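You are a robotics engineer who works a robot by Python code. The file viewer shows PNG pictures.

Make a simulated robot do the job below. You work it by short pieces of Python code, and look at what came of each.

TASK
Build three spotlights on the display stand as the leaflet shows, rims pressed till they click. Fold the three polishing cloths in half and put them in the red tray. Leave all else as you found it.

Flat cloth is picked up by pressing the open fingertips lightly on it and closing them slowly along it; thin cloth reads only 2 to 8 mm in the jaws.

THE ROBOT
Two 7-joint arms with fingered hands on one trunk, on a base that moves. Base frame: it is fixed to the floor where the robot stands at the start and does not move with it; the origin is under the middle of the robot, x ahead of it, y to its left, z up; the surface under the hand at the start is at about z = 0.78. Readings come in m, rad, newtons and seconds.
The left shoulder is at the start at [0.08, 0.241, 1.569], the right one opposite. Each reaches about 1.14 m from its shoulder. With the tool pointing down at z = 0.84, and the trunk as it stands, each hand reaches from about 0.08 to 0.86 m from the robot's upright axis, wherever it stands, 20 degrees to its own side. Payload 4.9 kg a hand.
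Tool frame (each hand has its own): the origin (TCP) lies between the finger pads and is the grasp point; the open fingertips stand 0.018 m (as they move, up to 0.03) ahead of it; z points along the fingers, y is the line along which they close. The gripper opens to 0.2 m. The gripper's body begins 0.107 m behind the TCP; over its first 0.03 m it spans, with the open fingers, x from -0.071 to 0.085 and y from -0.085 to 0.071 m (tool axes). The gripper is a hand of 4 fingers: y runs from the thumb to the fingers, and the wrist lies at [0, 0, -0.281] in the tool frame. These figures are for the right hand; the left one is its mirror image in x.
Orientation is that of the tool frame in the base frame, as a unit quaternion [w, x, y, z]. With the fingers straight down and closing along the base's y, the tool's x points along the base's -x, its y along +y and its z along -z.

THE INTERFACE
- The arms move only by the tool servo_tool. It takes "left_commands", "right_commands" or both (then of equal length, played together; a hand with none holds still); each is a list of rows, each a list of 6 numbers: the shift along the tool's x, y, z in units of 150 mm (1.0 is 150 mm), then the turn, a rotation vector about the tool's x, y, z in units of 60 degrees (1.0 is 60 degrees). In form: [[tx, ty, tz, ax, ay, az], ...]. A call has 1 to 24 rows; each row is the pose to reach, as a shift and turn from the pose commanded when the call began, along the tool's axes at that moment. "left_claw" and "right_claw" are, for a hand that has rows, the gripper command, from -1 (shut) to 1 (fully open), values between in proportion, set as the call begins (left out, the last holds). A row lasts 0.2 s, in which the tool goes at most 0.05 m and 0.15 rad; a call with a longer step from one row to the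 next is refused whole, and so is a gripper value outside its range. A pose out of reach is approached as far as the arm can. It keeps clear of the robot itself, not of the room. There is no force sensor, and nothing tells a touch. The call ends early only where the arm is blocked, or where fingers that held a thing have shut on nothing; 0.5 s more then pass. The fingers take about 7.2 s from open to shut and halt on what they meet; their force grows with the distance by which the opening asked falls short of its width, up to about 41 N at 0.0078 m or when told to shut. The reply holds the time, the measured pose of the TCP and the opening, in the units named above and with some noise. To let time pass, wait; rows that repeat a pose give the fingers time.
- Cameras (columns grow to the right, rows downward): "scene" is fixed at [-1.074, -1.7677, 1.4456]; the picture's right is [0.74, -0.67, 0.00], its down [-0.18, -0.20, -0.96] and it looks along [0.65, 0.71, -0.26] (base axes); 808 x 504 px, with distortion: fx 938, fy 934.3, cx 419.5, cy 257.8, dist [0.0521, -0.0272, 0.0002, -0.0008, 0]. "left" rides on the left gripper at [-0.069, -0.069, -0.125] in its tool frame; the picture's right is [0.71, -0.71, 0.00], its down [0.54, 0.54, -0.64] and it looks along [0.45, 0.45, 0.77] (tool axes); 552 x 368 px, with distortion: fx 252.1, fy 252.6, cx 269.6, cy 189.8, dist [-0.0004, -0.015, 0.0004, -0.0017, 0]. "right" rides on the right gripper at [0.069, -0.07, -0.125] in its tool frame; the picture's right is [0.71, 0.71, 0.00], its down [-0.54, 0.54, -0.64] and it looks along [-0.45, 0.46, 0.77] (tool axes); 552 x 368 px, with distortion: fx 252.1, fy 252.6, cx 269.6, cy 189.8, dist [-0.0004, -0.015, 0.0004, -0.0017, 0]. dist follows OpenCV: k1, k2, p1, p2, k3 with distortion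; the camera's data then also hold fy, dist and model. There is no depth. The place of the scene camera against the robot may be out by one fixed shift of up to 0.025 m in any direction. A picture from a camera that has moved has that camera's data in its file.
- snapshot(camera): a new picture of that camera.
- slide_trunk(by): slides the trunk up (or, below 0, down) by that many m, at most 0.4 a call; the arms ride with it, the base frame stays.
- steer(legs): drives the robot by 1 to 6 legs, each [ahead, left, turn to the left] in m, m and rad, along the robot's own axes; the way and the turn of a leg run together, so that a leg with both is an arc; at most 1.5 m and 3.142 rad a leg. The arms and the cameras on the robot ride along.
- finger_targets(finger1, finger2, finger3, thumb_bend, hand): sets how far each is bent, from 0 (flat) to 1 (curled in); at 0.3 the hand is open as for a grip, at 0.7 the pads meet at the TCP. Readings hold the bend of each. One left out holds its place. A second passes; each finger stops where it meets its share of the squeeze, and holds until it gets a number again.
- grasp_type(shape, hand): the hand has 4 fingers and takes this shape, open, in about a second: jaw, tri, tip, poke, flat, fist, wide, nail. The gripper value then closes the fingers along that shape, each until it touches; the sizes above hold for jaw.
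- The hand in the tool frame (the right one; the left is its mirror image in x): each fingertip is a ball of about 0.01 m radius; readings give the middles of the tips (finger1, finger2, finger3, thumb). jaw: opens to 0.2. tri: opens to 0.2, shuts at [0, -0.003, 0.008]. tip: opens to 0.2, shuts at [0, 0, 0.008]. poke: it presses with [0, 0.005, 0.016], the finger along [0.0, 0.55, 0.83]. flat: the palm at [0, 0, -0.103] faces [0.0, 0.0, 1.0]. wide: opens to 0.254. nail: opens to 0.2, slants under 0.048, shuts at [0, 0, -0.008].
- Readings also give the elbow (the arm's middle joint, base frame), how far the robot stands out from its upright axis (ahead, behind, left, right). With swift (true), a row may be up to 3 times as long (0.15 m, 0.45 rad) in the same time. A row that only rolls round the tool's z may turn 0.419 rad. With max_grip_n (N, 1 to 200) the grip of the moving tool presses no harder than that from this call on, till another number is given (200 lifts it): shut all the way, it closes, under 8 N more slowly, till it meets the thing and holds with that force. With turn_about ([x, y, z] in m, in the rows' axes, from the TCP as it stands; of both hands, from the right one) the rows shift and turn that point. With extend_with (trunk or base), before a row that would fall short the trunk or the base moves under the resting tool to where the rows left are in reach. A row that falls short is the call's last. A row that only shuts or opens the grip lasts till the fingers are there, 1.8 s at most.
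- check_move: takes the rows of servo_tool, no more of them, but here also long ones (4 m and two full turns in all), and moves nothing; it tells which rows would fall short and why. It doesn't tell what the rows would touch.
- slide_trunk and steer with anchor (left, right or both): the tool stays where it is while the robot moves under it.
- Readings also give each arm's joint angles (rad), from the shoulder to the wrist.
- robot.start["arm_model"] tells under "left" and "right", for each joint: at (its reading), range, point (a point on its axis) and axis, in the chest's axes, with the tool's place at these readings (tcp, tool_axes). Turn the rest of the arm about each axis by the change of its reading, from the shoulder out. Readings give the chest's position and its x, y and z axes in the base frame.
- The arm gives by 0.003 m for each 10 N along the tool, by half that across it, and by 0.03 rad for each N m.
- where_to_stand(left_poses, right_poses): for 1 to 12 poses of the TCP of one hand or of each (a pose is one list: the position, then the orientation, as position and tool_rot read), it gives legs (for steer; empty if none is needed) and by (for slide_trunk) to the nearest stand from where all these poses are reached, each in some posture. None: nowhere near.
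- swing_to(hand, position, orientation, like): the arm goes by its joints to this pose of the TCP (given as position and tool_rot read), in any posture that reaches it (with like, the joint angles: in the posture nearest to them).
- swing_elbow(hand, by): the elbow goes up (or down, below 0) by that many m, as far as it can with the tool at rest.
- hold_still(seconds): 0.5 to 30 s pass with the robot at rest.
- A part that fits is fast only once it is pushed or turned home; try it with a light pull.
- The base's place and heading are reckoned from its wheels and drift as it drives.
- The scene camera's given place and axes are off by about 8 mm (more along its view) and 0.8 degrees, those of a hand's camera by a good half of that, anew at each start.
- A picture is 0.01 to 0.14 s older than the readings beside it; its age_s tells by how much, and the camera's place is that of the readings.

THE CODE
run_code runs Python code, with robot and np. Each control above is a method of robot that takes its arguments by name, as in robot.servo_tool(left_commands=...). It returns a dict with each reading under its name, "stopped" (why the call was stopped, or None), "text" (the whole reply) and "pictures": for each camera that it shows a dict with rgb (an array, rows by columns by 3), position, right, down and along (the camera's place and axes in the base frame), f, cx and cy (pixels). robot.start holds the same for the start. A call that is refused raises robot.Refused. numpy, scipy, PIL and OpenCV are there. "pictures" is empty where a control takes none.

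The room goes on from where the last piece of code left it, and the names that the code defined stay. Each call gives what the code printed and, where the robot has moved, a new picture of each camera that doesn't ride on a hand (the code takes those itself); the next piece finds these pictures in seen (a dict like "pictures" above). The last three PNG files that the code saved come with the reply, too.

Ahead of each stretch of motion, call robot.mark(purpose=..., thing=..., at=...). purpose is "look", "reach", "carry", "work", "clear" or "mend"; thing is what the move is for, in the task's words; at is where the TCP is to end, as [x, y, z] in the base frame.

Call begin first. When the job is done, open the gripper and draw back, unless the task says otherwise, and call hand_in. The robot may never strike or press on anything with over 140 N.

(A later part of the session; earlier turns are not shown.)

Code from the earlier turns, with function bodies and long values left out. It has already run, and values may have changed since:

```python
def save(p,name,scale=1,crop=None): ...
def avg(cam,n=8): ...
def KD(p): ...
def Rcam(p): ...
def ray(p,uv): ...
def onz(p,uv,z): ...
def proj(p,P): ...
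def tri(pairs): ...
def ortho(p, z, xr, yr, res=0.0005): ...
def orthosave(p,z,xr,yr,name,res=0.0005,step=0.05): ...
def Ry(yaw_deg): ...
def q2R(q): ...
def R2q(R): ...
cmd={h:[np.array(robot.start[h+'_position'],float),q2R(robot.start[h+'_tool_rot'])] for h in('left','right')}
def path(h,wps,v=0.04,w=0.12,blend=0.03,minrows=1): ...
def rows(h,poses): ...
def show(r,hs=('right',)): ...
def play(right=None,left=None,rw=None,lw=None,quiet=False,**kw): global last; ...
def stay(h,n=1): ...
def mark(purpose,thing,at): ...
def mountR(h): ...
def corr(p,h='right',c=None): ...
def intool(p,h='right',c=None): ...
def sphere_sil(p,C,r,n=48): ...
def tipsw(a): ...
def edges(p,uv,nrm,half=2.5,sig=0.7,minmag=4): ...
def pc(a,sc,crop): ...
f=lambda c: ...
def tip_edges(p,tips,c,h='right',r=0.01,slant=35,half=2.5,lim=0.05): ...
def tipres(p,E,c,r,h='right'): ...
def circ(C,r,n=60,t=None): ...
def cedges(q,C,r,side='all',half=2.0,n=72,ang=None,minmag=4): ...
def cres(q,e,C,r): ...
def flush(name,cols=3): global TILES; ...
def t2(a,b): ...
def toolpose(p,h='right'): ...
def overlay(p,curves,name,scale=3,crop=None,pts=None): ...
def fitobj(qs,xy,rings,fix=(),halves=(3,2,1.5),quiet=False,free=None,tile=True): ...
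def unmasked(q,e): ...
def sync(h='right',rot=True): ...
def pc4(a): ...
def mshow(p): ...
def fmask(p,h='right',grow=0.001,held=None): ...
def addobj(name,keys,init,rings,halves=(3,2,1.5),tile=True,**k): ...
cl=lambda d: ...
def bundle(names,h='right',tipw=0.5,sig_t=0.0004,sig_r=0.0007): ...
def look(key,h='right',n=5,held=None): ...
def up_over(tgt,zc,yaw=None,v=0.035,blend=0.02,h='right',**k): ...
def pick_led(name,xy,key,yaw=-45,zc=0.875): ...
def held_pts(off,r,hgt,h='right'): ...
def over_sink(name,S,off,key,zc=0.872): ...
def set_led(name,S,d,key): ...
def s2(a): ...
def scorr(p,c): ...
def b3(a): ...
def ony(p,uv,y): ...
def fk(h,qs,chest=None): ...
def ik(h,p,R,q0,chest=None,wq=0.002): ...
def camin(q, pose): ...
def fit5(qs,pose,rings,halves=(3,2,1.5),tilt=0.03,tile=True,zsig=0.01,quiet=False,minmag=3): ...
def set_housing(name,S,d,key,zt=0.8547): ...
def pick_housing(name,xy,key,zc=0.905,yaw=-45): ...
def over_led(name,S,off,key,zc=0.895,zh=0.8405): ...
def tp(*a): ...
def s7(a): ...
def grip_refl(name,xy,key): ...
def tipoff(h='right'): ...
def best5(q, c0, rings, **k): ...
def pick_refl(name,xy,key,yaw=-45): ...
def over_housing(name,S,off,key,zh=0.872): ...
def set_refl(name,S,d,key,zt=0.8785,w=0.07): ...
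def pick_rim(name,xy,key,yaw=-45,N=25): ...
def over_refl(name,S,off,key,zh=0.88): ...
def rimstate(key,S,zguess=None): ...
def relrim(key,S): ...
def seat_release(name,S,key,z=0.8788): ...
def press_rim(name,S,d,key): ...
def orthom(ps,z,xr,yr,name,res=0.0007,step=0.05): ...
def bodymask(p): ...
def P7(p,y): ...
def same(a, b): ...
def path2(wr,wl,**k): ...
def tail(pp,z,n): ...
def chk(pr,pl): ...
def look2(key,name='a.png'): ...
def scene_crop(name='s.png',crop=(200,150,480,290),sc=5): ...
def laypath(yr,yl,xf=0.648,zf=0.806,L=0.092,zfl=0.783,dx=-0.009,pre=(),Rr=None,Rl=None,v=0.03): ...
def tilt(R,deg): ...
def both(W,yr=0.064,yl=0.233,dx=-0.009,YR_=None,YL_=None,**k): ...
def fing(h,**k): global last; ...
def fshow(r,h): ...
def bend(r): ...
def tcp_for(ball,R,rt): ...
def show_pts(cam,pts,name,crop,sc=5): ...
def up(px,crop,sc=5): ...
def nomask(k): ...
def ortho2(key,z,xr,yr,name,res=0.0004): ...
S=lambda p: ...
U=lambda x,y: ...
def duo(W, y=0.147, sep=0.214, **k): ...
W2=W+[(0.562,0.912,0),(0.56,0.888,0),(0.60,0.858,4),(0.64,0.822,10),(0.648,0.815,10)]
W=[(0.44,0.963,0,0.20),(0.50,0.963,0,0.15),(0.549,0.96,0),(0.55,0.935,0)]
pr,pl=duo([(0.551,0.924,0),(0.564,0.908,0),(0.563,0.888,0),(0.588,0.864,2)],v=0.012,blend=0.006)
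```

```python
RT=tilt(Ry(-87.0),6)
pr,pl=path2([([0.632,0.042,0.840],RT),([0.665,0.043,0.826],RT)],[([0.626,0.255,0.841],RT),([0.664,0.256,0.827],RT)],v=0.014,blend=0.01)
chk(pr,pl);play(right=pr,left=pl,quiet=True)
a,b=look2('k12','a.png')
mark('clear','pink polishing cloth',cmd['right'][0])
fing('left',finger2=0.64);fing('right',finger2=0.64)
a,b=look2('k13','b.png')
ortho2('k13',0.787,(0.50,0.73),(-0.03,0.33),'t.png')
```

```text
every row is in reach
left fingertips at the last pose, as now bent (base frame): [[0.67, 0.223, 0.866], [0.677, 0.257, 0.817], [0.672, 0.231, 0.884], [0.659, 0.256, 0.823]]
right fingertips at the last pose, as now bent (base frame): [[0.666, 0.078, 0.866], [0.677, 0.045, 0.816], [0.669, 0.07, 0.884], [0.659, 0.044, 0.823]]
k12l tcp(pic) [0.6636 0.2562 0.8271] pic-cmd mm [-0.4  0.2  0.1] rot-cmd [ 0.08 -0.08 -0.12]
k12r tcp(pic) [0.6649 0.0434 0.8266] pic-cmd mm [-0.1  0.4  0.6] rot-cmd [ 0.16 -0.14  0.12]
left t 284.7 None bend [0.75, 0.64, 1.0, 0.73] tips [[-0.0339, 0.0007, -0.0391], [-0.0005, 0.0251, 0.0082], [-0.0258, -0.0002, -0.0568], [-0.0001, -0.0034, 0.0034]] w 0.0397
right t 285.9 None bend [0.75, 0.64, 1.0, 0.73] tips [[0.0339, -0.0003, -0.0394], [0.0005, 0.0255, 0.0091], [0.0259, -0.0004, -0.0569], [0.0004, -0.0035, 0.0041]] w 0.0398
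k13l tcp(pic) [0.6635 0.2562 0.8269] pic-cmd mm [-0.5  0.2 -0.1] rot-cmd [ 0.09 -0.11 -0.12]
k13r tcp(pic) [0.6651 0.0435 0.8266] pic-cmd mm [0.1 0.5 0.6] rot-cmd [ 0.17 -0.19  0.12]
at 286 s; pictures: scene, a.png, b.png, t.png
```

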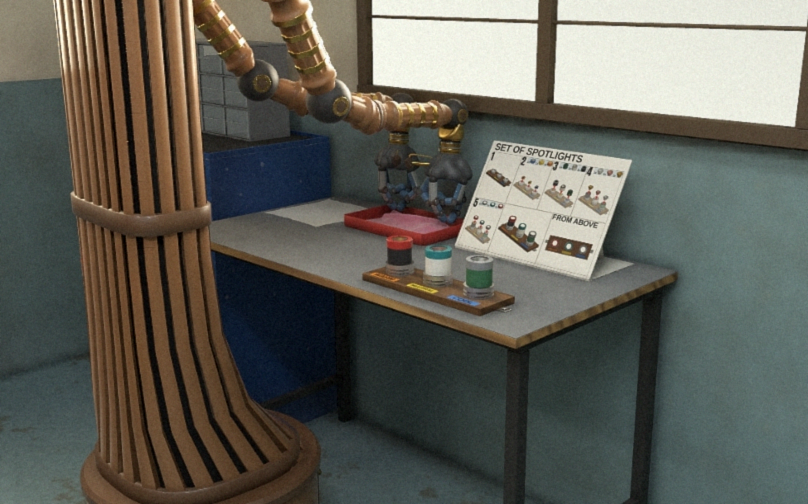

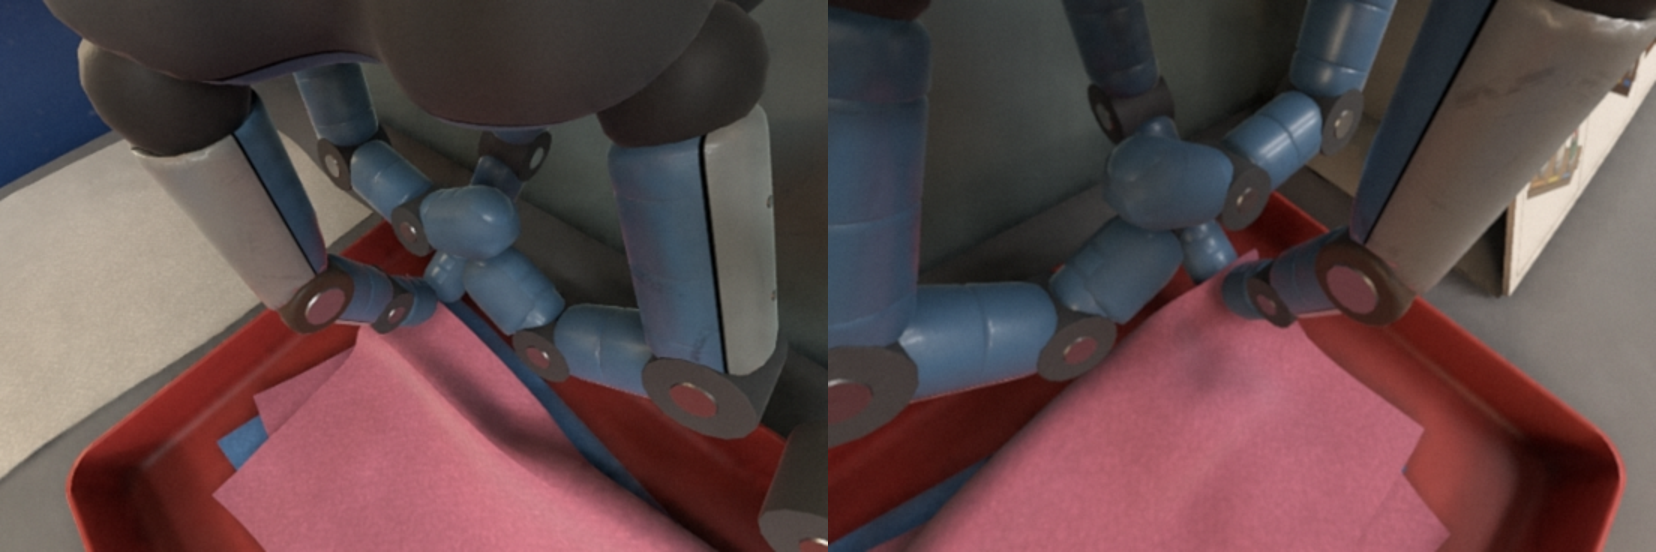

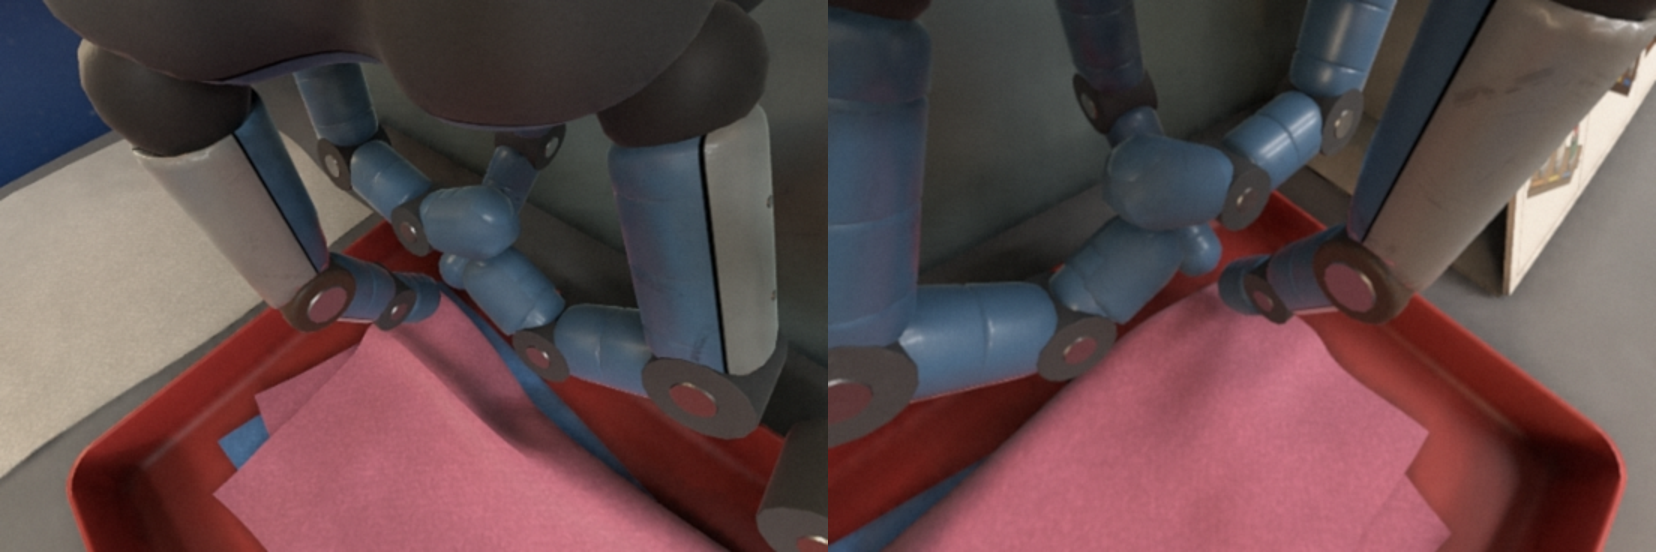

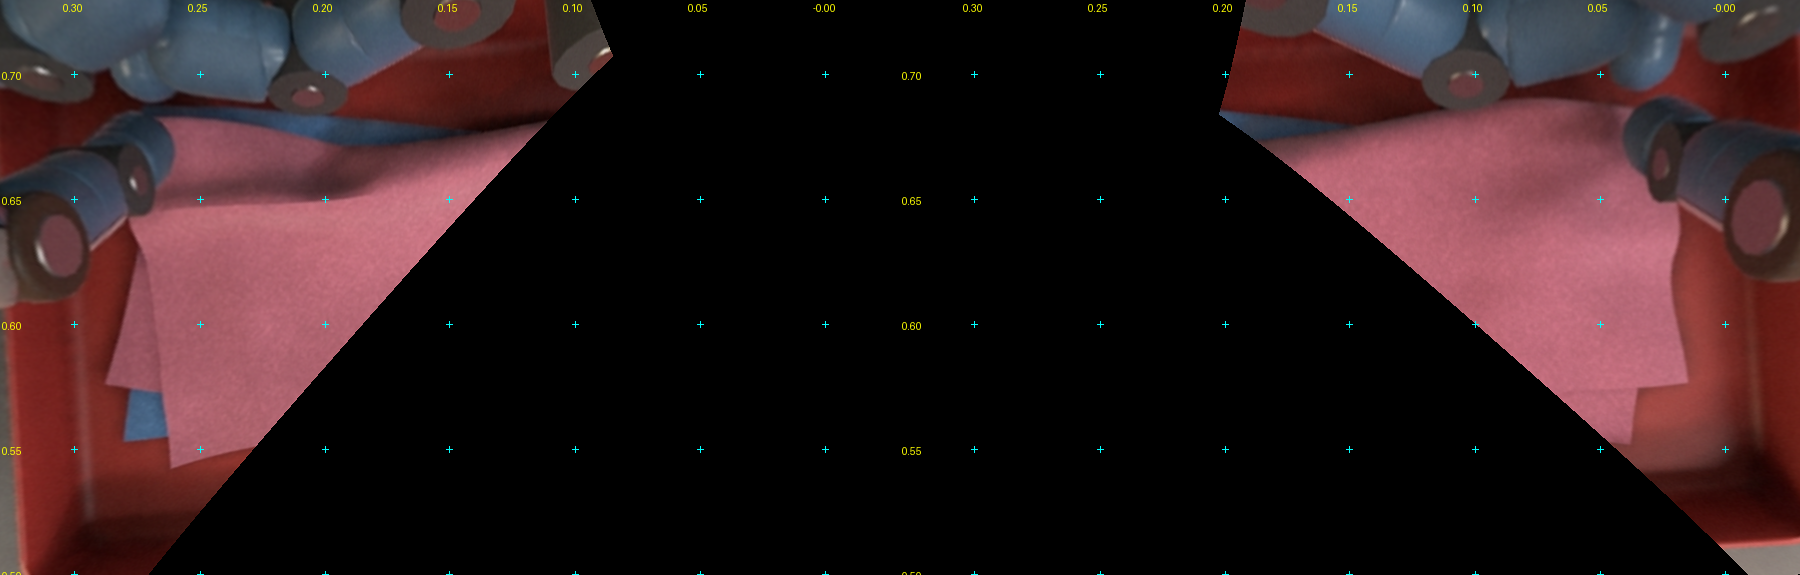

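```python
f2={'left':np.array([-0.0005,0.0251,0.0082]),'right':np.array([0.0005,0.0255,0.0091])}
def T(h,ball,R=None):
    R=RT if R is None else R
    return np.array(ball,float)-R@f2[h]
def rigid(p,s):
    th=np.radians(-13.6*s);c,s_=np.cos(th),np.sin(th);m0=np.array([0.560,0.138]);m1=np.array([0.5645,0.1625])
    return m0+(m1-m0)*s+np.array([[c,-s_],[s_,c]])@(np.array(p)-m0)
Lp=(0.620,0.252);Rp_=(0.613,0.043);print(rigid(Lp,1),rigid(Rp_,1))
zR,zL=0.7985,0.800
mark('mend','pink polishing cloth',T('right',[*Rp_,zR]))
pr,pl=path2([(cmd['right'][0]+[-0.005,0,0.012],None),(T('right',[*Rp_,0.828]),None),(T('right',[*Rp_,zR+0.008]),None)],[(cmd['left'][0]+[-0.005,0,0.012],None),(T('left',[*Lp,0.829]),None),(T('left',[*Lp,zL+0.008]),None)],v=0.02,blend=0.012)
pr=tail(pr,T('right',[*Rp_,zR])[2],3);pl=tail(pl,T('left',[*Lp,zL])[2],3)
chk(pr,pl);play(right=pr,left=pl)
a,b=look2('k14','a.png')
ortho2('k14',0.787,(0.50,0.73),(-0.03,0.33),'t.png')
```

```text
[0.64962386 0.25919503] [0.59367543 0.05770117]
every row is in reach
left fingertips at the last pose, as now bent (base frame): [[0.602, 0.218, 0.849], [0.62, 0.253, 0.8], [0.603, 0.226, 0.867], [0.593, 0.251, 0.807]]
right fingertips at the last pose, as now bent (base frame): [[0.59, 0.076, 0.85], [0.612, 0.043, 0.8], [0.592, 0.068, 0.868], [0.584, 0.042, 0.808]]
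right t 288.2 pos [0.5877 0.0424 0.8115] err mm [-1.   1.2  1.3] rot err deg [ 0.15 -0.16  0.08] w 0.0398 stop None
   tips [[0.0339, -0.0003, -0.0394], [-0.0001, 0.0239, 0.0078], [0.0259, -0.0004, -0.0569], [0.0004, -0.0035, 0.0041]] bend [0.75, 0.64, 1.0, 0.73]
left t 288.2 pos [0.5962 0.2511 0.8101] err mm [ 0.3 -0.1 -0.7] rot err deg [ 0.14  0.   -0.09] w 0.0397 stop None
   tips [[-0.0339, 0.0007, -0.0391], [-0.0001, 0.025, 0.0078], [-0.0258, -0.0002, -0.0568], [-0.0001, -0.0034, 0.0034]] bend [0.75, 0.64, 1.0, 0.73]
k14l tcp(pic) [0.5963 0.251  0.8105] pic-cmd mm [ 0.4 -0.2 -0.3] rot-cmd [ 0.09 -0.06 -0.12]
k14r tcp(pic) [0.5888 0.0415 0.8109] pic-cmd mm [0.2 0.3 0.6] rot-cmd [ 0.16 -0.18  0.12]
at 288 s; pictures: scene, a.png, t.png
```

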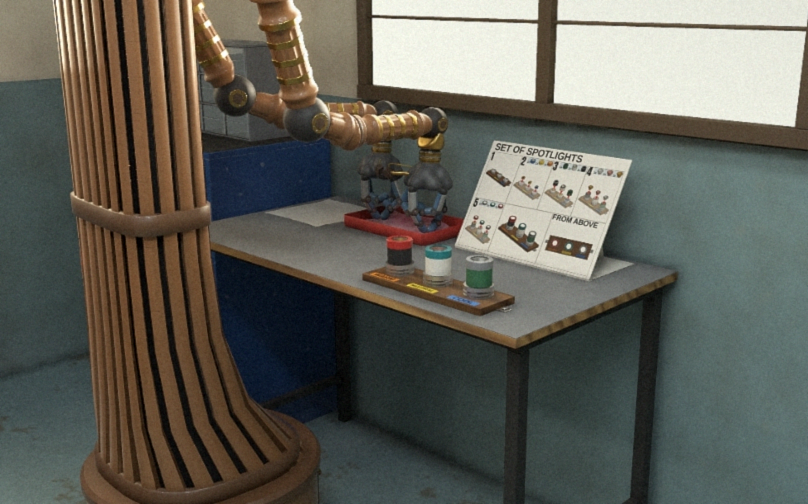

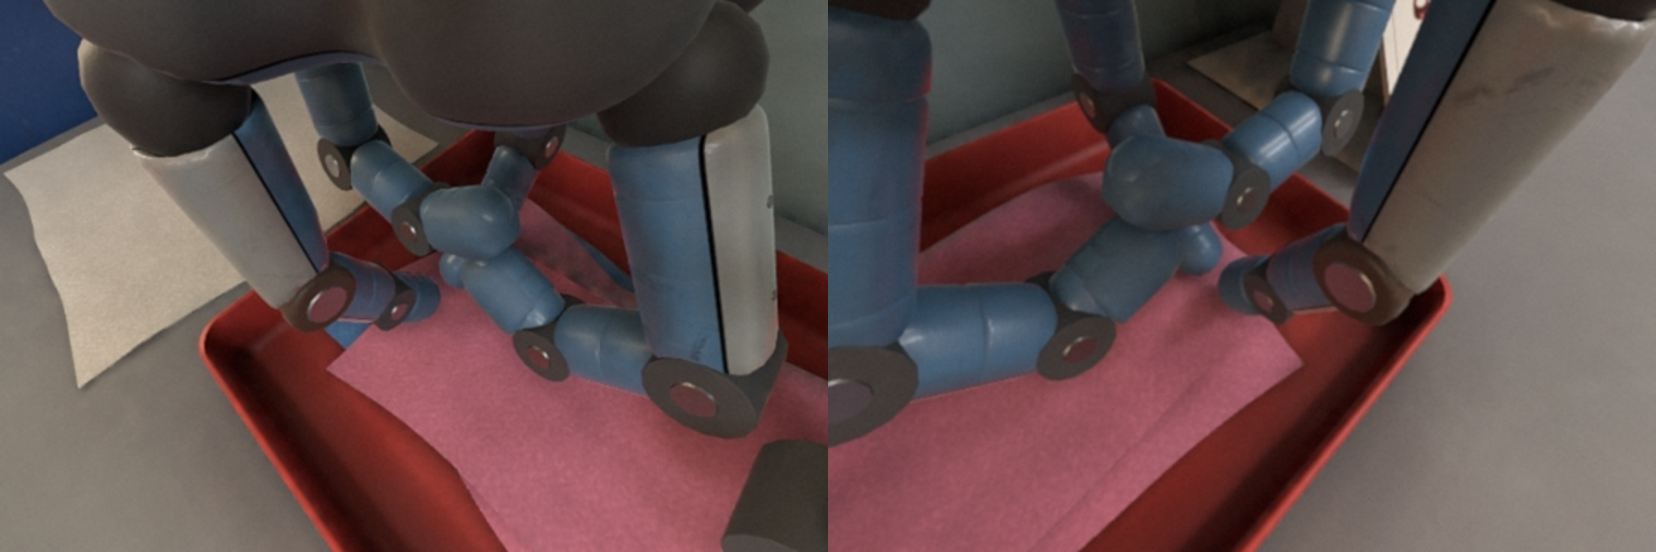

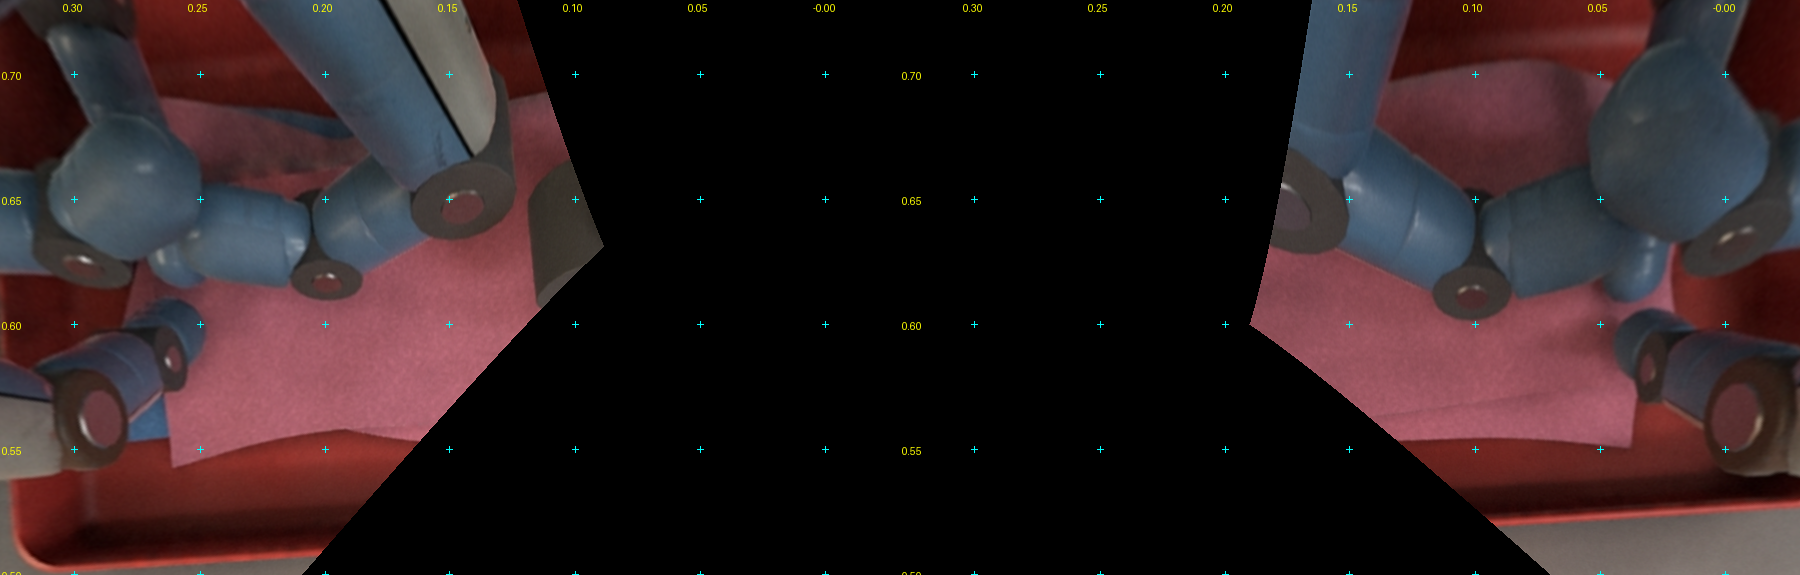

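```python
mark('mend','pink polishing cloth',T('right',[*rigid(Rp_,1),zR]))
zR,zL=0.7968,0.798
ss=[0,0.08,0.2,0.32,0.44,0.5]
pr=[(T('right',[*rigid(Rp_,s),zR]),RT) for s in ss];pl=[(T('left',[*rigid(Lp,s),zL]),RT) for s in ss]
play(right=pr,left=pl)
a,b=look2('k15','a.png')
ortho2('k15',0.787,(0.50,0.73),(-0.03,0.33),'t.png')
```

```text
right t 289.9 pos [0.5781 0.049  0.8097] err mm [-1.2  1.1  1.2] rot err deg [ 0.16 -0.16  0.24] w 0.0398 stop None
   tips [[0.0339, -0.0003, -0.0394], [-0.0001, 0.0239, 0.0078], [0.0259, -0.0004, -0.0569], [0.0004, -0.0035, 0.0041]] bend [0.75, 0.64, 1.0, 0.73]
left t 289.9 pos [0.6113 0.2557 0.8087] err mm [ 0.1  0.1 -0.1] rot err deg [ 0.22 -0.08 -0.09] w 0.0397 stop None
   tips [[-0.0339, 0.0007, -0.0391], [0.0007, 0.0242, 0.0075], [-0.0258, -0.0002, -0.0568], [-0.0001, -0.0034, 0.0034]] bend [0.75, 0.65, 1.0, 0.73]
k15l tcp(pic) [0.6112 0.2557 0.8091] pic-cmd mm [-0.   0.2  0.3] rot-cmd [ 0.09 -0.13 -0.12]
k15r tcp(pic) [0.5792 0.0479 0.8091] pic-cmd mm [-0.1  0.1  0.6] rot-cmd [ 0.18 -0.22  0.13]
at 290 s; pictures: scene, a.png, t.png
```

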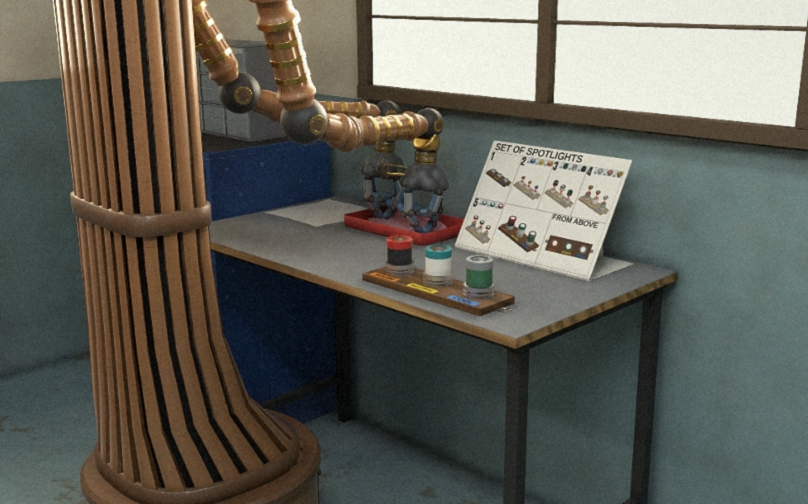

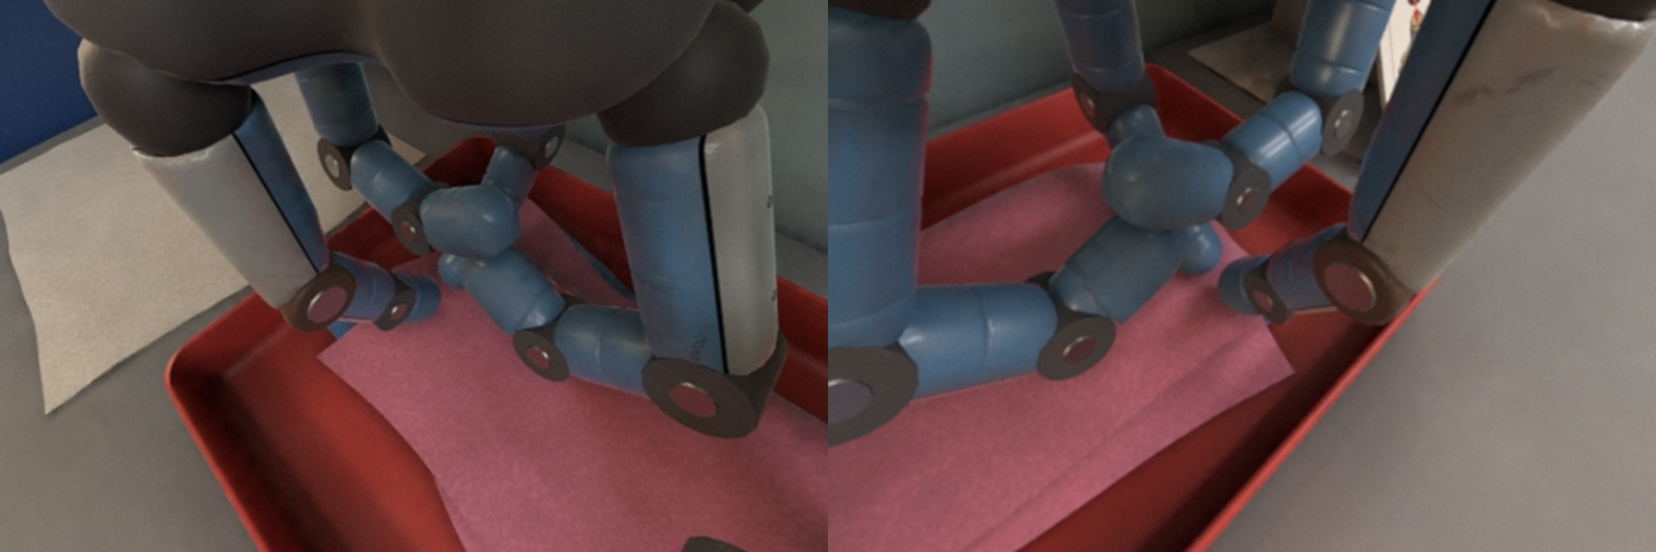

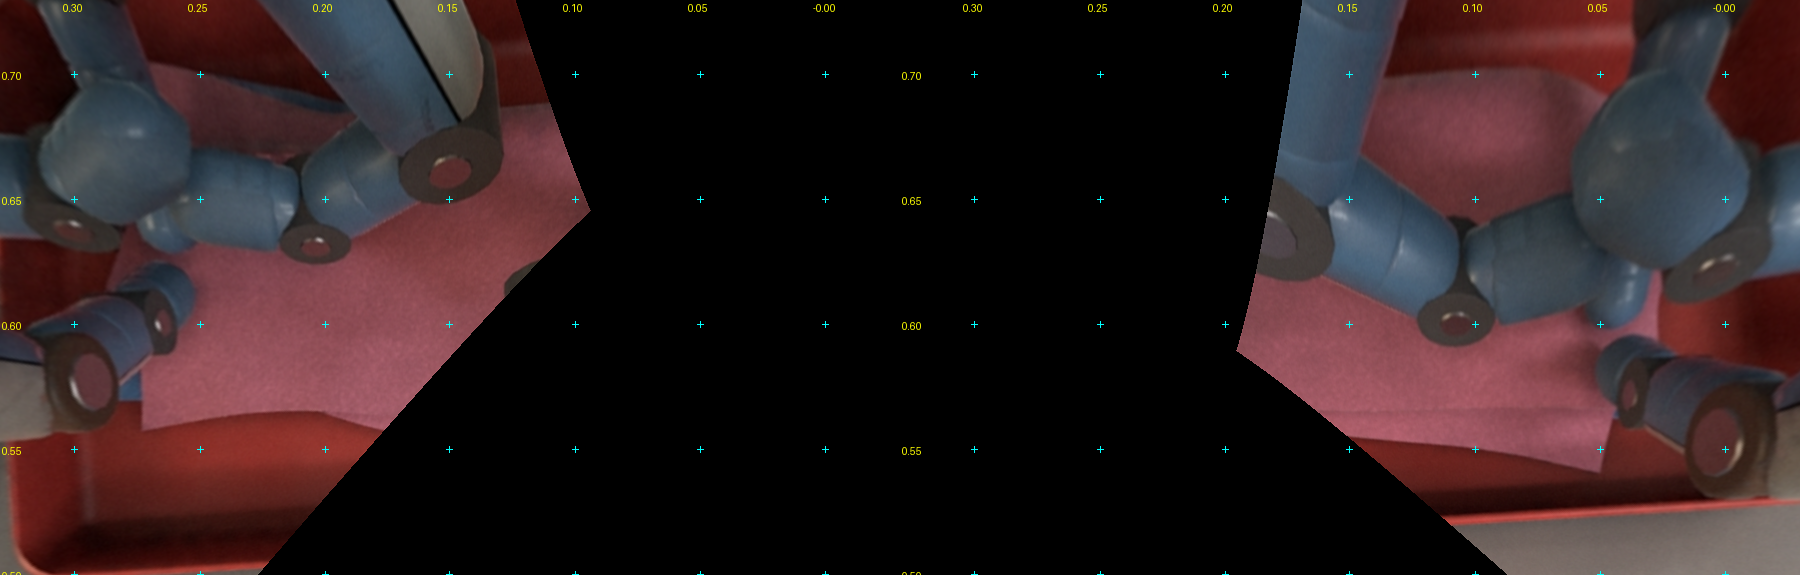

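```python
mark('mend','pink polishing cloth',T('right',[*Rp_,0.83]))
ss=[0.42,0.3,0.17,0.04,-0.04,-0.06]
pr=[(T('right',[*rigid(Rp_,s),zR]),RT) for s in ss];pl=[(T('left',[*rigid(Lp,s),zL]),RT) for s in ss]
pr=tail(pr,pr[-1][0][2]+0.04,3);pl=tail(pl,pl[-1][0][2]+0.04,3)
play(right=pr,left=pl)
a,b=look2('k16','a.png')
ortho2('k16',0.787,(0.50,0.73),(-0.03,0.33),'t.png')
sc=scene_crop('s.png',(335,185,475,255),11)
```

```text
right t 292.3 pos [0.5882 0.0414 0.8497] err mm [-1.5  0.9  1.2] rot err deg [ 0.16 -0.16  0.24] w 0.0398 stop None
   tips [[0.0339, -0.0003, -0.0394], [-0.0001, 0.0239, 0.0078], [0.0259, -0.0004, -0.0569], [0.0004, -0.0035, 0.0041]] bend [0.75, 0.64, 1.0, 0.73]
left t 292.3 pos [0.5937 0.2512 0.8484] err mm [-0.3  0.6 -0.4] rot err deg [ 0.22 -0.08 -0.09] w 0.0397 stop None
   tips [[-0.0339, 0.0007, -0.0391], [0.0001, 0.0249, 0.0082], [-0.0258, -0.0002, -0.0568], [-0.0001, -0.0034, 0.0034]] bend [0.75, 0.64, 1.0, 0.73]
k16l tcp(pic) [0.5935 0.2511 0.8488] pic-cmd mm [-0.5  0.5  0. ] rot-cmd [ 0.09 -0.14 -0.12]
k16r tcp(pic) [0.5894 0.0405 0.8491] pic-cmd mm [-0.3  0.   0.6] rot-cmd [ 0.18 -0.24  0.14]
at 292 s; pictures: scene, a.png, t.png, s.png
```

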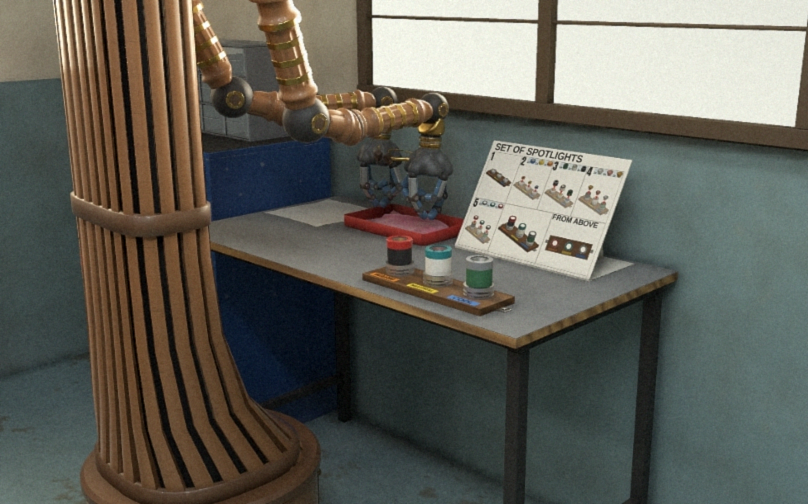

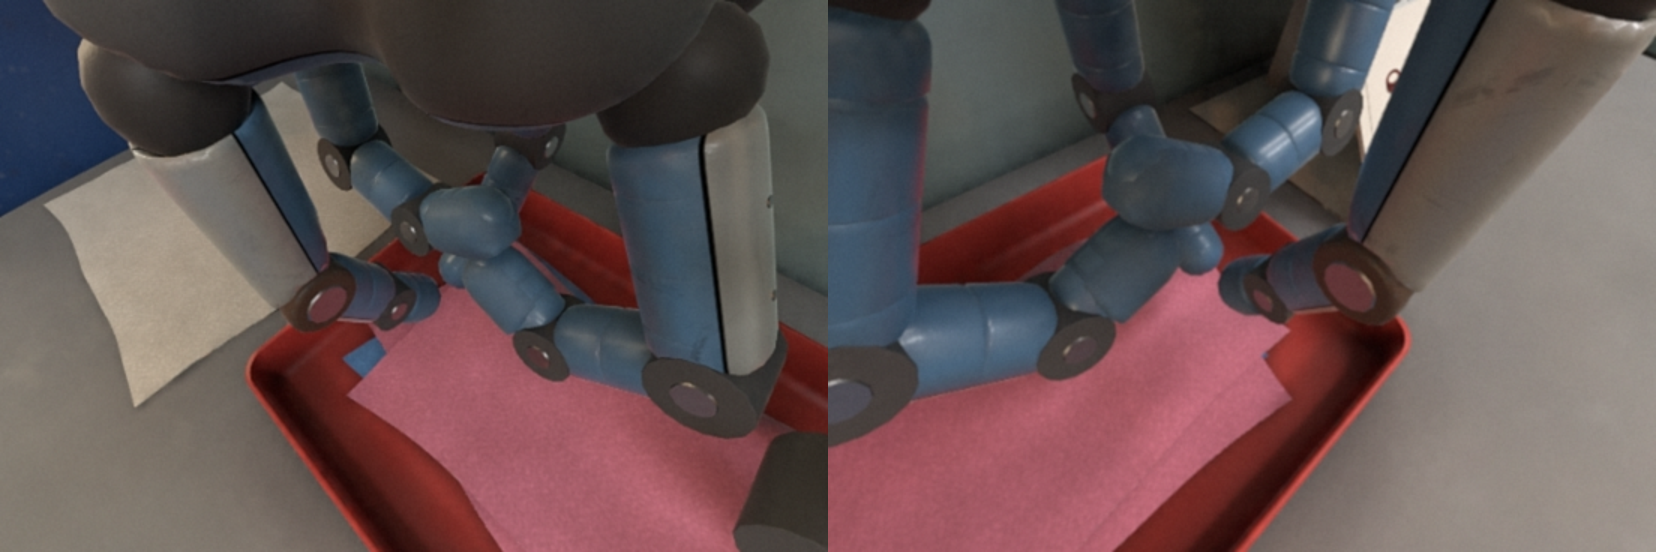

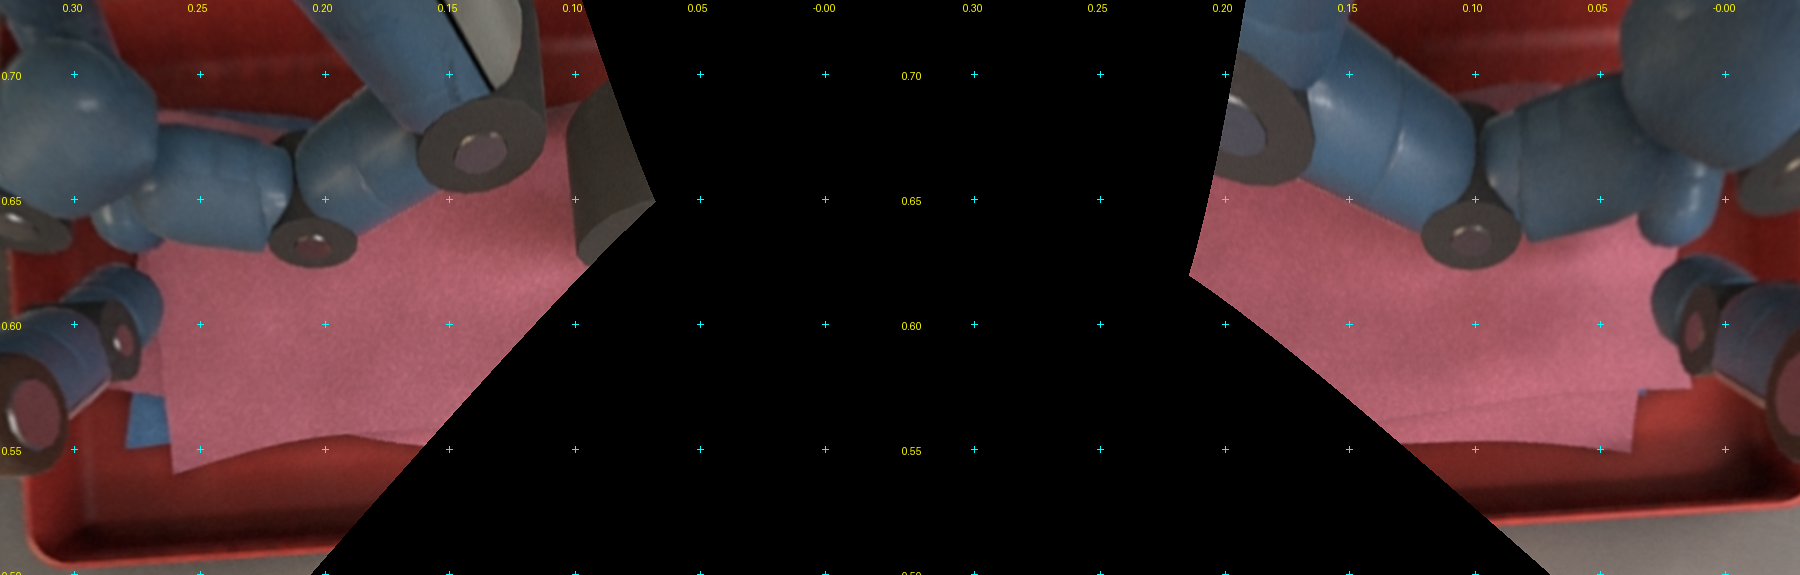

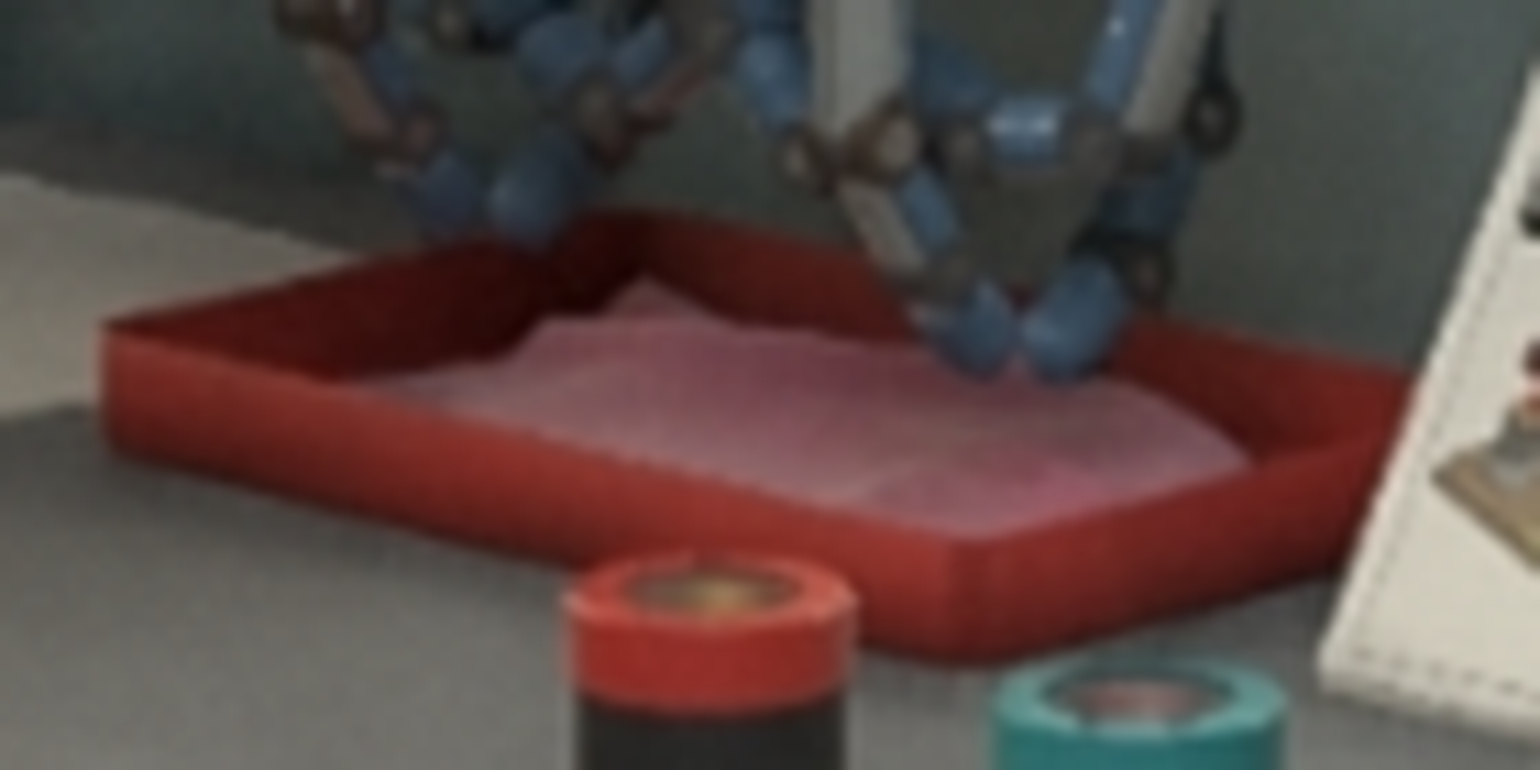

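```python
for px in [(540,318),(645,275),(510,358)]:
    d=ray(sc,pc(px,11,(335,185)))[0];o=sc['position'];print(px,np.round(o+d*(0.27-o[1])/d[1],3))
zb=0.8015
mark('mend','pink polishing cloth',T('left',[0.655,0.254,zb]))
pl=path('left',[(T('left',[0.614,0.249,zb+0.008]),None),(T('left',[0.620,0.249,zb]),None)],v=0.02,blend=0.004)
pl+=[(T('left',[x,0.249+(x-0.62)*0.15,zb]),RT) for x in (0.626,0.633,0.640,0.647,0.653,0.655)]
play(left=pl)
a=look('k17l','left',4);b=look('k17r','right',4)
ortho2('k17',0.787,(0.50,0.73),(-0.03,0.33),'t.png')
sc=scene_crop('s.png',(335,185,475,255),11)
```

```text
(540, 318) [0.642 0.27  0.801]
(645, 275) [0.679 0.27  0.806]
(510, 358) [0.632 0.27  0.792]
left t 294.6 pos [0.6312 0.2535 0.812 ] err mm [ 0.3  0.  -0.3] rot err deg [ 0.14  0.   -0.09] w 0.0397 stop None
   tips [[-0.0339, 0.0007, -0.0391], [0.0001, 0.0249, 0.0082], [-0.0258, -0.0002, -0.0568], [-0.0001, -0.0034, 0.0034]] bend [0.75, 0.64, 1.0, 0.73]
k17l tcp(pic) [0.631  0.2535 0.8124] pic-cmd mm [0.1 0.  0.1] rot-cmd [ 0.07 -0.05 -0.1 ]
k17r tcp(pic) [0.5894 0.0404 0.849 ] pic-cmd mm [-0.3 -0.1  0.5] rot-cmd [ 0.17 -0.2   0.12]
at 295 s; pictures: scene, t.png, s.png
```

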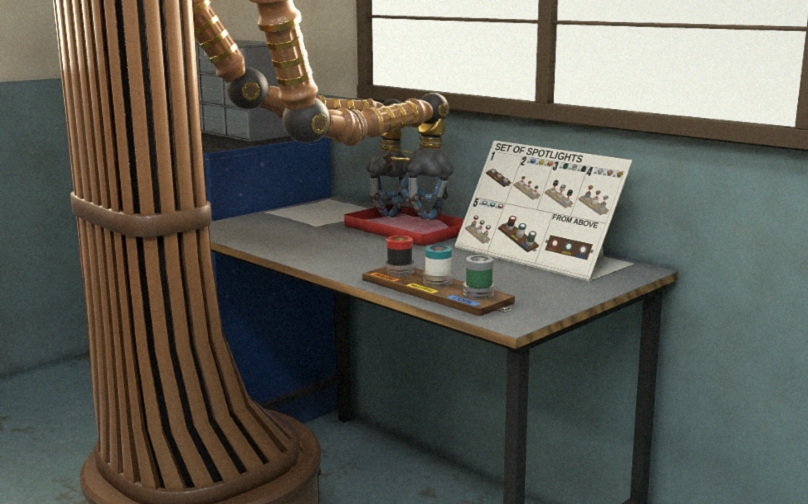

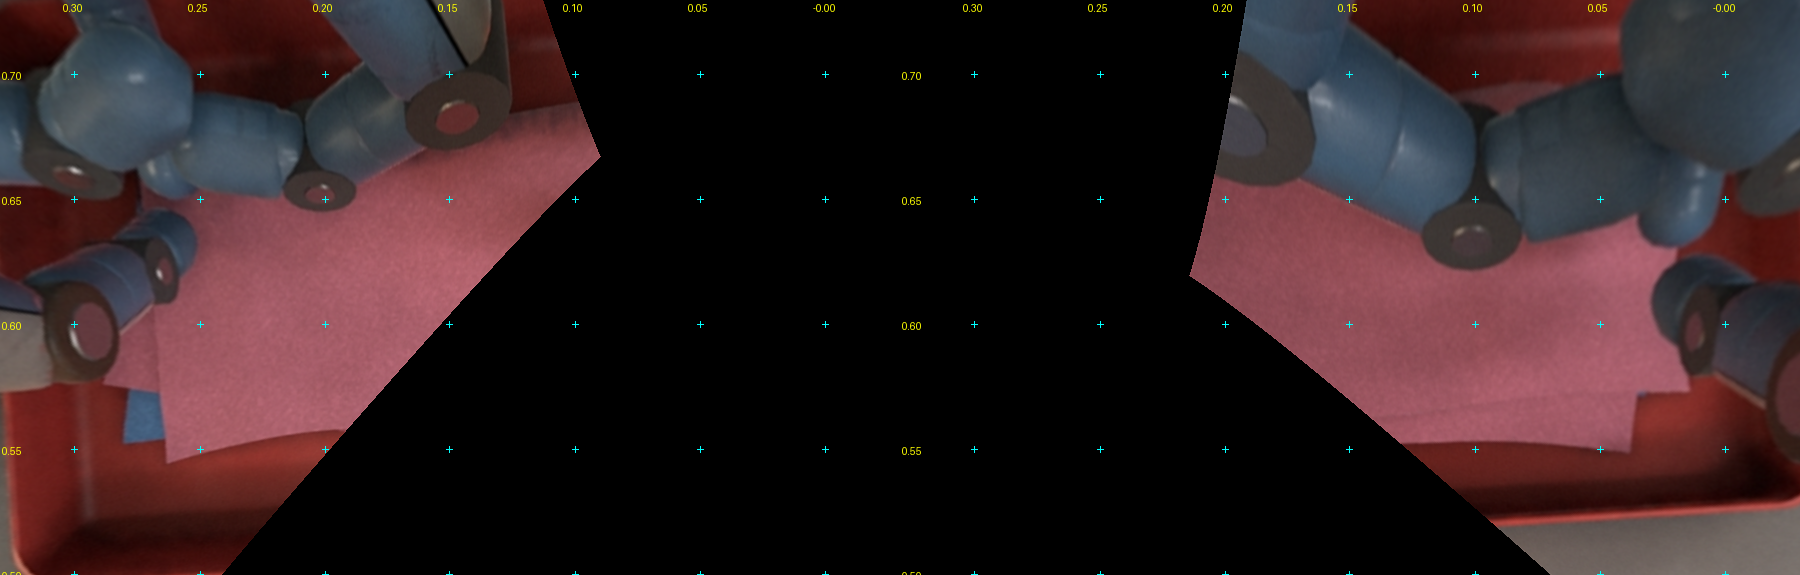

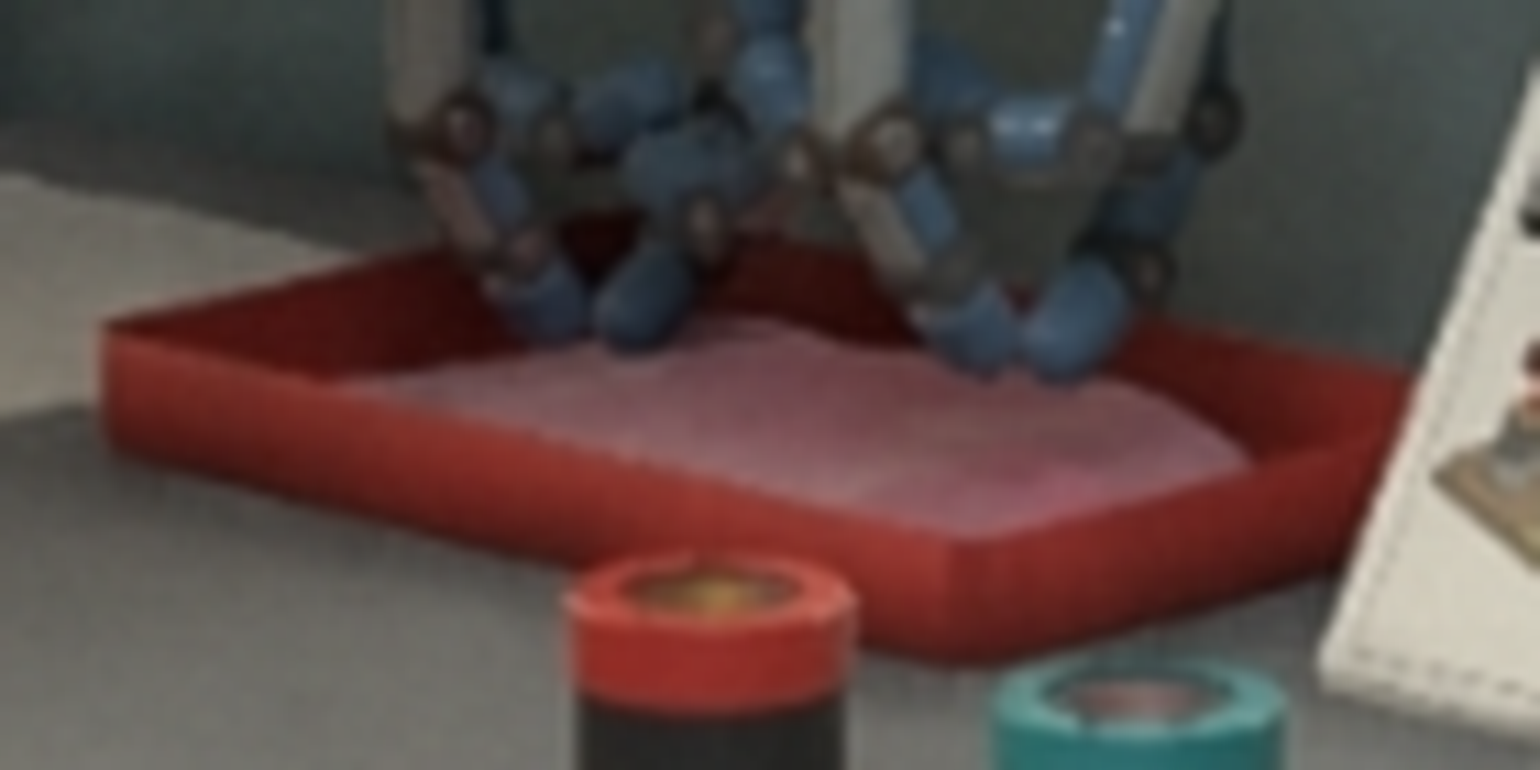

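```python
zb=0.8003
mark('mend','pink polishing cloth',T('left',[0.68,0.258,zb]))
pl=[(T('left',[x,0.249+(x-0.62)*0.15,zb]),RT) for x in (0.657,0.663,0.669,0.675,0.68)]
play(left=pl)
a=look('k18l','left',4);b=look('k18r','right',4)
ortho2('k18',0.787,(0.50,0.73),(-0.03,0.33),'t.png')
sc=scene_crop('s.png',(335,185,475,255),11)
```

```text
left t 296.1 pos [0.6558 0.2573 0.8111] err mm [-0.1  0.1  0. ] rot err deg [ 0.21 -0.08 -0.25] w 0.0397 stop None
   tips [[-0.0339, 0.0007, -0.0391], [0.0002, 0.0242, 0.008], [-0.0258, -0.0002, -0.0568], [-0.0001, -0.0034, 0.0034]] bend [0.75, 0.64, 1.0, 0.73]
k18l tcp(pic) [0.6551 0.257  0.8118] pic-cmd mm [-0.8 -0.2  0.7] rot-cmd [ 0.08 -0.25 -0.23]
k18r tcp(pic) [0.5891 0.0401 0.8491] pic-cmd mm [-0.6 -0.4  0.6] rot-cmd [ 0.18 -0.21  0.11]
at 296 s; pictures: scene, t.png, s.png
```

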